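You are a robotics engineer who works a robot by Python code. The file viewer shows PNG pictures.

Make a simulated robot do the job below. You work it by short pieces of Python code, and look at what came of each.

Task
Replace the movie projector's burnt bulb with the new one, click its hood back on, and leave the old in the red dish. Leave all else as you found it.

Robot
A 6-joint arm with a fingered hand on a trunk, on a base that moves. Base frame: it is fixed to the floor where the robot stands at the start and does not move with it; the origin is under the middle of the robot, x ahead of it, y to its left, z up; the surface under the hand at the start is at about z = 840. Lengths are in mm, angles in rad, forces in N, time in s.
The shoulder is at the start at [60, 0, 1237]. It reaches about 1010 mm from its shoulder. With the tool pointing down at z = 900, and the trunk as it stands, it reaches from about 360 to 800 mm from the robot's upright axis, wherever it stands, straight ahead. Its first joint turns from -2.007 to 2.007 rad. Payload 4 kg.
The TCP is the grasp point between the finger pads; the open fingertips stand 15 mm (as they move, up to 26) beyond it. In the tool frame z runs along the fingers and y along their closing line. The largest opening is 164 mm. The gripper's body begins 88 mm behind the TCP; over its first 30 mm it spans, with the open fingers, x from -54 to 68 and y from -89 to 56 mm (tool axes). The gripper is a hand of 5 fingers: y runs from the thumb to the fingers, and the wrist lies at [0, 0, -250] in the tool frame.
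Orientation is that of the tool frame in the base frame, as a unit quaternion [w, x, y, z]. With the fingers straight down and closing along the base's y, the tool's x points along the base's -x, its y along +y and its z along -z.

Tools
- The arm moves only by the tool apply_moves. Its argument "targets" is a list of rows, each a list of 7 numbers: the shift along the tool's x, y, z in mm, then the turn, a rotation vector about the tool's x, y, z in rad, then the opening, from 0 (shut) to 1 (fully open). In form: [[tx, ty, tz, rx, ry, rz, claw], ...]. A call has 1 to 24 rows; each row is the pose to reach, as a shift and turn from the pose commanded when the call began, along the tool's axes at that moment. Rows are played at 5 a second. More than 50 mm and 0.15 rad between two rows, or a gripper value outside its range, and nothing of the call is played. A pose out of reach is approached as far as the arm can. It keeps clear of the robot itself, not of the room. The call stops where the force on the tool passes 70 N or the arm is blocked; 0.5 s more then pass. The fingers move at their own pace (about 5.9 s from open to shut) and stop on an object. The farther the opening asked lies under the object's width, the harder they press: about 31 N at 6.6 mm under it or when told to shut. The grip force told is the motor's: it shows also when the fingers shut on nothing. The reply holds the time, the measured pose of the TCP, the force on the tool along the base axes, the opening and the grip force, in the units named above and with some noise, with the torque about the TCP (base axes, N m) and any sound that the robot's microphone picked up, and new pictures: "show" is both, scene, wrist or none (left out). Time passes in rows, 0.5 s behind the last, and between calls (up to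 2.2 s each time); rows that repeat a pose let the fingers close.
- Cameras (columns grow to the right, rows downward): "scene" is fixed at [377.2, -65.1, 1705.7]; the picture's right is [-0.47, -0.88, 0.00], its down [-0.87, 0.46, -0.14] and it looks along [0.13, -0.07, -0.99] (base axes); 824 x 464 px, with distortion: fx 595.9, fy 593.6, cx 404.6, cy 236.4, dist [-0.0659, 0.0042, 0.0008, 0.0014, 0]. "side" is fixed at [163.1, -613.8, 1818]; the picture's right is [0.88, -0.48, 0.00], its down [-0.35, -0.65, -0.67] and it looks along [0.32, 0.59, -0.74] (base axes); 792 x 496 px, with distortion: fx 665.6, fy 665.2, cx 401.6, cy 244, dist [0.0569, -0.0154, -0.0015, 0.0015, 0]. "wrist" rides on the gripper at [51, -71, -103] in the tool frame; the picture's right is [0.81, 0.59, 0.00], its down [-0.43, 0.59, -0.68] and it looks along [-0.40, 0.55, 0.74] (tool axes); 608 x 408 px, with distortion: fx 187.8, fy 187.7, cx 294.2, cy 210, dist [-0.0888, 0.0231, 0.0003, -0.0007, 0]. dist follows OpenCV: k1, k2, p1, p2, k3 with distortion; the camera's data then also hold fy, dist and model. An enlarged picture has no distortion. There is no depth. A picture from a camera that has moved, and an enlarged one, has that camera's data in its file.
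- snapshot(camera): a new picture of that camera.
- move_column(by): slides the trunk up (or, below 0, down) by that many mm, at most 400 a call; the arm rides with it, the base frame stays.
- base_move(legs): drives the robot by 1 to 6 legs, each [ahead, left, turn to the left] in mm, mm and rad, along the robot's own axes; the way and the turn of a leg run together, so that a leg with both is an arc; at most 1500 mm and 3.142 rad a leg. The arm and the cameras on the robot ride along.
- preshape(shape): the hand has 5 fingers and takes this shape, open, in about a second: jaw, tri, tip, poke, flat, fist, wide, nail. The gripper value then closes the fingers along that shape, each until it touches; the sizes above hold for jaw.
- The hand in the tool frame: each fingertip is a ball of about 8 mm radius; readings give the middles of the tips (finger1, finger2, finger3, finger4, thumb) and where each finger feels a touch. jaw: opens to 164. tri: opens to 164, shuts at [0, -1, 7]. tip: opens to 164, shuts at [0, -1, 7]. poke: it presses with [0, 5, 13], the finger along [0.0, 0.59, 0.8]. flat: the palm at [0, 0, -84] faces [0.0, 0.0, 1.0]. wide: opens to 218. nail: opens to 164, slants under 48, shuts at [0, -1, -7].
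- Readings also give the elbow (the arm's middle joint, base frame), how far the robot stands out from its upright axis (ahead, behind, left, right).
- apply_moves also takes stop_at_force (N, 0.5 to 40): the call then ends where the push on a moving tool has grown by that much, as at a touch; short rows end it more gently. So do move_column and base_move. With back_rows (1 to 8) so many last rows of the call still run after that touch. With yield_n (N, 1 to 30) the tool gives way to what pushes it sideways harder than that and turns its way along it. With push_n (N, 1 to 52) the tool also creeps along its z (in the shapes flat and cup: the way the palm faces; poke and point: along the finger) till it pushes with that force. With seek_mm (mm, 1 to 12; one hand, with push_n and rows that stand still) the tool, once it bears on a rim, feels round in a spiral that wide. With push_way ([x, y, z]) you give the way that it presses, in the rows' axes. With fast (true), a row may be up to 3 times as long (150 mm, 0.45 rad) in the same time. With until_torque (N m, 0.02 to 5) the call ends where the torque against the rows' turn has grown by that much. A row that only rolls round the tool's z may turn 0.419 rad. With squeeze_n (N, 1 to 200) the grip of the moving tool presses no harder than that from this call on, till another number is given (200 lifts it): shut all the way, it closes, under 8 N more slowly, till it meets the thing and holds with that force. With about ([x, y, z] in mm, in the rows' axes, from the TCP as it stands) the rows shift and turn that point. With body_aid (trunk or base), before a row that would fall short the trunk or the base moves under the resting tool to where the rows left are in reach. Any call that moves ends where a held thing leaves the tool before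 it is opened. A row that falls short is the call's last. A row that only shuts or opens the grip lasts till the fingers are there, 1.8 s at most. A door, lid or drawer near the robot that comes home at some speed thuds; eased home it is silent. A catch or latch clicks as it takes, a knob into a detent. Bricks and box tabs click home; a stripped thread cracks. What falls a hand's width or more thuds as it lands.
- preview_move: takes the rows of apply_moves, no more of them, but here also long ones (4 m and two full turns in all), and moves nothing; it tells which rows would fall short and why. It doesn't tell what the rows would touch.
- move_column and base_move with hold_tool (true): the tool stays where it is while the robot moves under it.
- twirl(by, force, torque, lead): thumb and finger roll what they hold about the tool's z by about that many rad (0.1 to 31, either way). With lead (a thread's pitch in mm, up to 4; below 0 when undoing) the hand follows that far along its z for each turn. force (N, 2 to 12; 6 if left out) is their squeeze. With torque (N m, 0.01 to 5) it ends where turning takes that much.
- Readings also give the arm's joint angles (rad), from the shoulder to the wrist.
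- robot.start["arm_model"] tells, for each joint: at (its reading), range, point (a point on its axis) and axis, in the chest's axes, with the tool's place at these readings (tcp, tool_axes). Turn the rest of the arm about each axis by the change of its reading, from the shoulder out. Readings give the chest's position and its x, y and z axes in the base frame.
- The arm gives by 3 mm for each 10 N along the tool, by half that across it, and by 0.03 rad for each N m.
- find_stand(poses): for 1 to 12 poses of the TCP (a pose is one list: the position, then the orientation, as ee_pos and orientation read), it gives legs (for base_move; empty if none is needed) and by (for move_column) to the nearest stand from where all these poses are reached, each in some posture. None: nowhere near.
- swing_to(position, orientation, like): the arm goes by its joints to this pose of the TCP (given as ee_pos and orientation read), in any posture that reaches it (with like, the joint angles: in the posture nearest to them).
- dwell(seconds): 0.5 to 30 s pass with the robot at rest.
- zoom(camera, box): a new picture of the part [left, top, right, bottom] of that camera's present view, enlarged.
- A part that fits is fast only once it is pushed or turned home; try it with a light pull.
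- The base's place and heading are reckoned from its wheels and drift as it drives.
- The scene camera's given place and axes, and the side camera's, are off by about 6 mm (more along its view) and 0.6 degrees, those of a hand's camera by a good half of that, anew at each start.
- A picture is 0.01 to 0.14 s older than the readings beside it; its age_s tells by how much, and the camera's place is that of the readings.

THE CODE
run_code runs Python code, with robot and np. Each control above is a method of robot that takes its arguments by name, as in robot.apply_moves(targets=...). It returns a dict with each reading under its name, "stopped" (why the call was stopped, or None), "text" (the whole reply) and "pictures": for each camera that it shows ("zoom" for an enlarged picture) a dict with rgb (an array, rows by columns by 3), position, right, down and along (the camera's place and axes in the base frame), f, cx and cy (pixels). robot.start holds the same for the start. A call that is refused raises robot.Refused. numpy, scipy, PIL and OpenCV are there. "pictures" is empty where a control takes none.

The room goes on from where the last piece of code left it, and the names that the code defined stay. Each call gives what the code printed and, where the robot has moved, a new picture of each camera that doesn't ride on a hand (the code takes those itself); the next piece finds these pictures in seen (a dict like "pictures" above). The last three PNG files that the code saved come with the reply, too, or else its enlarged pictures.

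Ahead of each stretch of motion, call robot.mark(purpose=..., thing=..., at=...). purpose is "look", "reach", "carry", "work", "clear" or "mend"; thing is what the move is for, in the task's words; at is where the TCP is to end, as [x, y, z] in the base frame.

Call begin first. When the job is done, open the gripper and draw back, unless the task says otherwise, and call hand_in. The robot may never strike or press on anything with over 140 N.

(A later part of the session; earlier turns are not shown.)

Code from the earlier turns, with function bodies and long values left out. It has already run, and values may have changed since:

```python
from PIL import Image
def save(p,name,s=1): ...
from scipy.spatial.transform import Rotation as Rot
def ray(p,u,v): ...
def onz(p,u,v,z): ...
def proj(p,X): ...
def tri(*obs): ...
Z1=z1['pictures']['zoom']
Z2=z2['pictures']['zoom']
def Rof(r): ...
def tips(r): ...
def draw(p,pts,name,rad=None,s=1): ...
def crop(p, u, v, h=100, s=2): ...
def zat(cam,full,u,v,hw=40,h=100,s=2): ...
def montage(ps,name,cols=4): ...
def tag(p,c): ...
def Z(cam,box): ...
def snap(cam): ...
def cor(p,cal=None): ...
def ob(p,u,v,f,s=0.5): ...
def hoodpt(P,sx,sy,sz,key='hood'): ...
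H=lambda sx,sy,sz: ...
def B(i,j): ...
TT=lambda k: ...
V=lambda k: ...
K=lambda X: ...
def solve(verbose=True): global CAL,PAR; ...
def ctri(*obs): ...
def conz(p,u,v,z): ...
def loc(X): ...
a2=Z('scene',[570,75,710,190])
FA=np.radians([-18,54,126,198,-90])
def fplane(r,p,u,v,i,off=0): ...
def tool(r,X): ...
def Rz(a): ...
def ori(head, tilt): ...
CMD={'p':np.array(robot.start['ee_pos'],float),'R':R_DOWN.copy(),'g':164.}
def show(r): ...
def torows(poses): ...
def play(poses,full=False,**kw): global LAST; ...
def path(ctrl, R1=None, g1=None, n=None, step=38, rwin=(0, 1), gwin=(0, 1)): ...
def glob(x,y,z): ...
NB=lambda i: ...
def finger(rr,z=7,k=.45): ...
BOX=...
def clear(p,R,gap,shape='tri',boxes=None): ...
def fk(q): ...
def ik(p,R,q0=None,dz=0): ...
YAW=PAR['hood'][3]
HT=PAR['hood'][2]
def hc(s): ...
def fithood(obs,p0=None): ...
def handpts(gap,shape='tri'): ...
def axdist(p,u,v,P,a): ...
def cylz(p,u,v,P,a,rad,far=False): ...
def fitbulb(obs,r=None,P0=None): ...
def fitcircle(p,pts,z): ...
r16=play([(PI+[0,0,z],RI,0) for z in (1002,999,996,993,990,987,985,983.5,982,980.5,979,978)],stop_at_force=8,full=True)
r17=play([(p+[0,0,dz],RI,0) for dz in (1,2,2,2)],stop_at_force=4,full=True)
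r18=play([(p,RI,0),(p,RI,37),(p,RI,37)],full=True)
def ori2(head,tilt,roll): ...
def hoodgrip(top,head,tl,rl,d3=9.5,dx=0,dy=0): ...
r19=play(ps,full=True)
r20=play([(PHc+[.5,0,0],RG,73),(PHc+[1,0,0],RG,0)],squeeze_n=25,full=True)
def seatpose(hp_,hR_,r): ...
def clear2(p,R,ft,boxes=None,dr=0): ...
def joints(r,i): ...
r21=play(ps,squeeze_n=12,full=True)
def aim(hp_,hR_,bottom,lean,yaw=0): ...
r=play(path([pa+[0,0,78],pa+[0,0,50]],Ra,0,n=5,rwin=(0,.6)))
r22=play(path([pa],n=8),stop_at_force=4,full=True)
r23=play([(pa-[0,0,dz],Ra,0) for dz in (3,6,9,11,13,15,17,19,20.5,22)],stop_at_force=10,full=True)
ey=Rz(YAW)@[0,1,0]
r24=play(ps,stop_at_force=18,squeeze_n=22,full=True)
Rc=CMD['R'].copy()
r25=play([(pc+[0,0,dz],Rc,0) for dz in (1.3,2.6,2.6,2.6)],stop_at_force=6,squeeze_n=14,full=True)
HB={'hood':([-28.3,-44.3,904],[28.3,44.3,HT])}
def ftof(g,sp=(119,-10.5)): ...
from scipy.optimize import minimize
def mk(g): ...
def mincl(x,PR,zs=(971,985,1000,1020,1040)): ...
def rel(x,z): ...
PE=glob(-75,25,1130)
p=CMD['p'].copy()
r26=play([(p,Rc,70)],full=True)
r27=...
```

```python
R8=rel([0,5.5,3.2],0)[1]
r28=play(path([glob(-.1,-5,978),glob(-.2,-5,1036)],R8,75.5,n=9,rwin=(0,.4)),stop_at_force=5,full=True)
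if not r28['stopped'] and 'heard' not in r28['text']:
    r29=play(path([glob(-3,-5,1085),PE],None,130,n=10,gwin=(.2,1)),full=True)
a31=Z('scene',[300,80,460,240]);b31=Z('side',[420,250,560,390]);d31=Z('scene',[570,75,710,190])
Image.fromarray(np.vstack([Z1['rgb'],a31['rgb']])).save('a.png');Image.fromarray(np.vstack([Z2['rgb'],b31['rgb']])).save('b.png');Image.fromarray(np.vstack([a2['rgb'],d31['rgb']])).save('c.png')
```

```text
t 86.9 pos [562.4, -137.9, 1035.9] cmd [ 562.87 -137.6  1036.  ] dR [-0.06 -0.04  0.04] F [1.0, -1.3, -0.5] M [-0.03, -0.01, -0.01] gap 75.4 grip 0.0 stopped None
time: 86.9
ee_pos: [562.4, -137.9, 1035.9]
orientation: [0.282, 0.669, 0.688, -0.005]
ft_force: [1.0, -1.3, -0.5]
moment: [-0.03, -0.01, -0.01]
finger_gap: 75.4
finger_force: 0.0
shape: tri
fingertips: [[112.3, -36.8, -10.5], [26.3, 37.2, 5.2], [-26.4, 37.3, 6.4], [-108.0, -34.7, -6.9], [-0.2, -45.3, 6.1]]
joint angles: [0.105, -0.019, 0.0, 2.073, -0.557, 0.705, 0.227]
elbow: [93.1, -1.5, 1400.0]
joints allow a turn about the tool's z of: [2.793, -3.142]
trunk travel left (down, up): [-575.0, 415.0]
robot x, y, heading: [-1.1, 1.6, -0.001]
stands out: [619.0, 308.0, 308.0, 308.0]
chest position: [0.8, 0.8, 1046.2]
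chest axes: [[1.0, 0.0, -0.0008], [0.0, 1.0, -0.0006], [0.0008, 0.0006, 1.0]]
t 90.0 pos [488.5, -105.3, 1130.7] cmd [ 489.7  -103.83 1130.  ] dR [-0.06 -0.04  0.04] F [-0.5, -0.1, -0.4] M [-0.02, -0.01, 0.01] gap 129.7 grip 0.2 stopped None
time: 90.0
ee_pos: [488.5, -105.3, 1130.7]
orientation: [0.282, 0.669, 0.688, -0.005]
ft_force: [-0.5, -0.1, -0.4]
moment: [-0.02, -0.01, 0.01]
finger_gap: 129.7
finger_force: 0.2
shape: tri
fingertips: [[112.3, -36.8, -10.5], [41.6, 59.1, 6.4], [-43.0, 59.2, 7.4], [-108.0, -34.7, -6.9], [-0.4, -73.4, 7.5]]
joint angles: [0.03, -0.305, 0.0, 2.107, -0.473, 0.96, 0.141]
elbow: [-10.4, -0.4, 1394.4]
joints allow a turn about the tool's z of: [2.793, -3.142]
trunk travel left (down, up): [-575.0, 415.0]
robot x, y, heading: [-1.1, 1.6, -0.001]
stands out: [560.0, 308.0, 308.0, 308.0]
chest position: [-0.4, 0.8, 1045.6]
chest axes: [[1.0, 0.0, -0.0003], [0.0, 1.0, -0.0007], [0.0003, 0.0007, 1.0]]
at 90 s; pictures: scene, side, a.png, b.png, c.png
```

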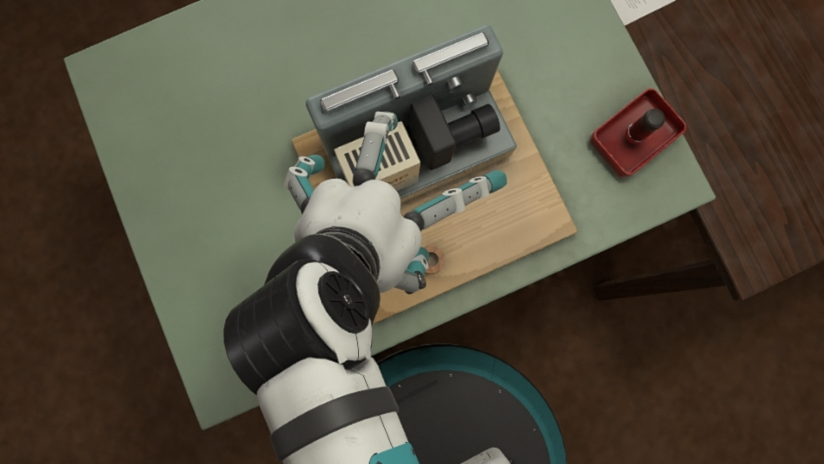

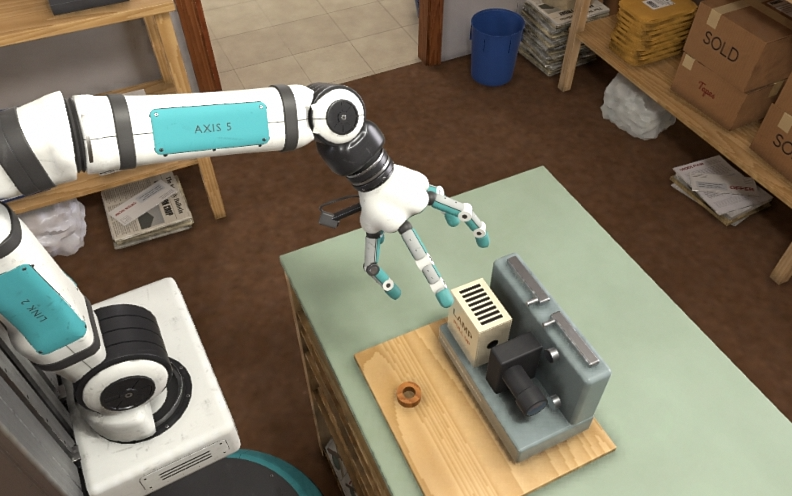

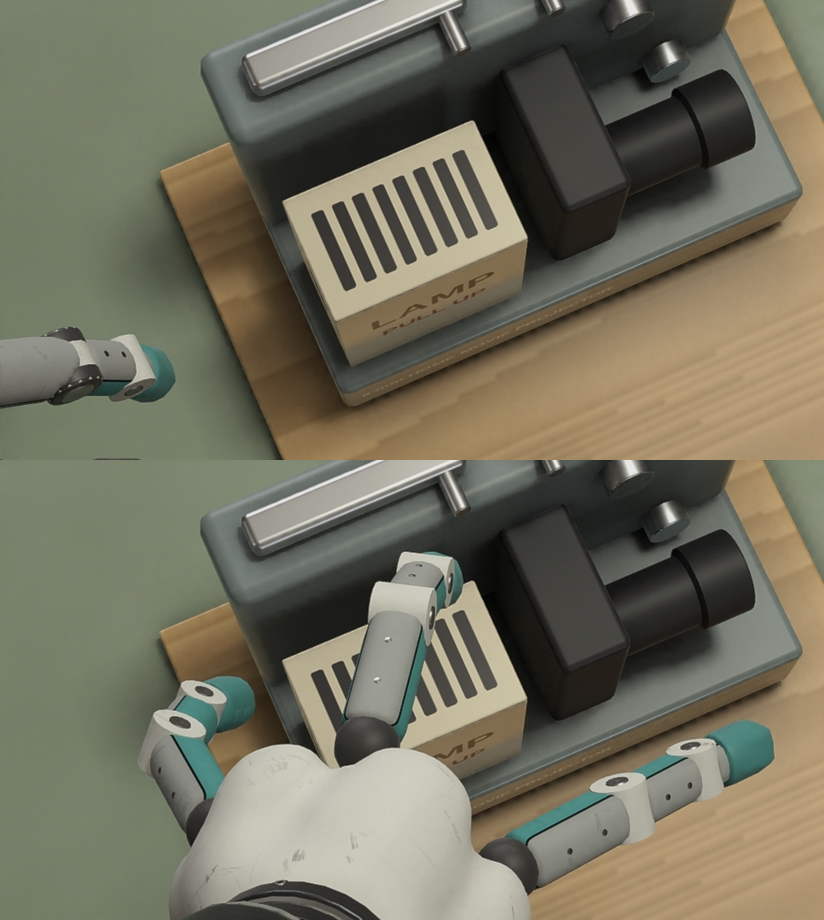

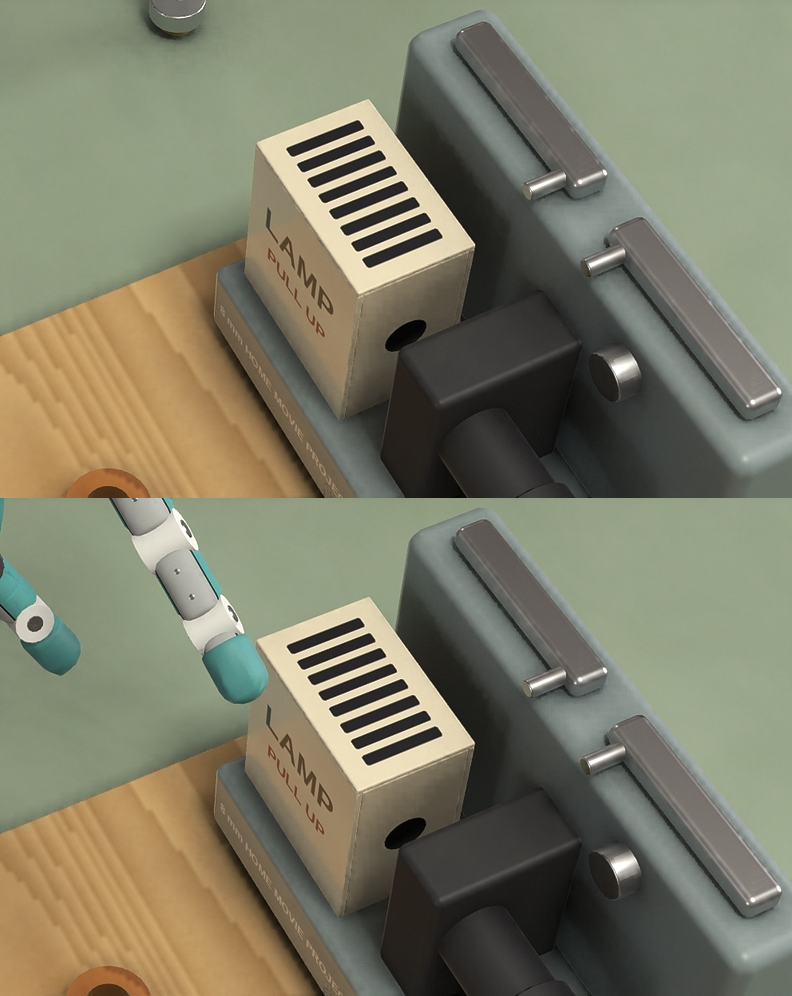

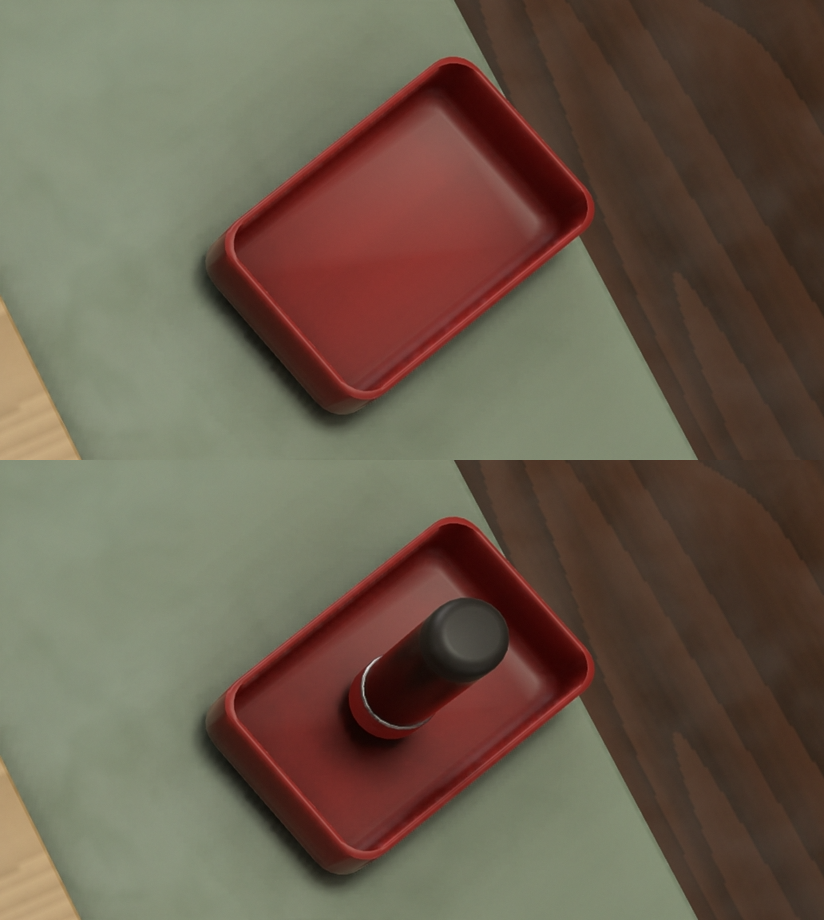

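```python
for x in sorted([r,r16,r17,r18,r19,r20,r21,r22,r23,r24,r25,r26,r27,r28,r29],key=lambda x:x['time']): print(x['time'],[l for l in x['text'].split('\n') if 'heard' in l])
print(tips(r29))
```

```text
54.5 ['heard: snap']
55.5 []
57.7 []
61.0 []
67.9 []
71.5 []
72.7 []
75.4 []
77.8 []
80.0 ['heard: snap']
81.3 []
82.6 []
83.7 []
86.9 []
90.0 []
[[ 456.56   -2.13 1081.6 ]
 [ 547.72  -63.38 1130.79]
 [ 543.65 -141.36 1163.36]
 [ 448.05 -205.37 1166.27]
 [ 423.59 -116.27 1097.37]]
at 90 s; pictures: none, as the robot has not moved
```

Request:
hand_in()

```text
Handed in.
```

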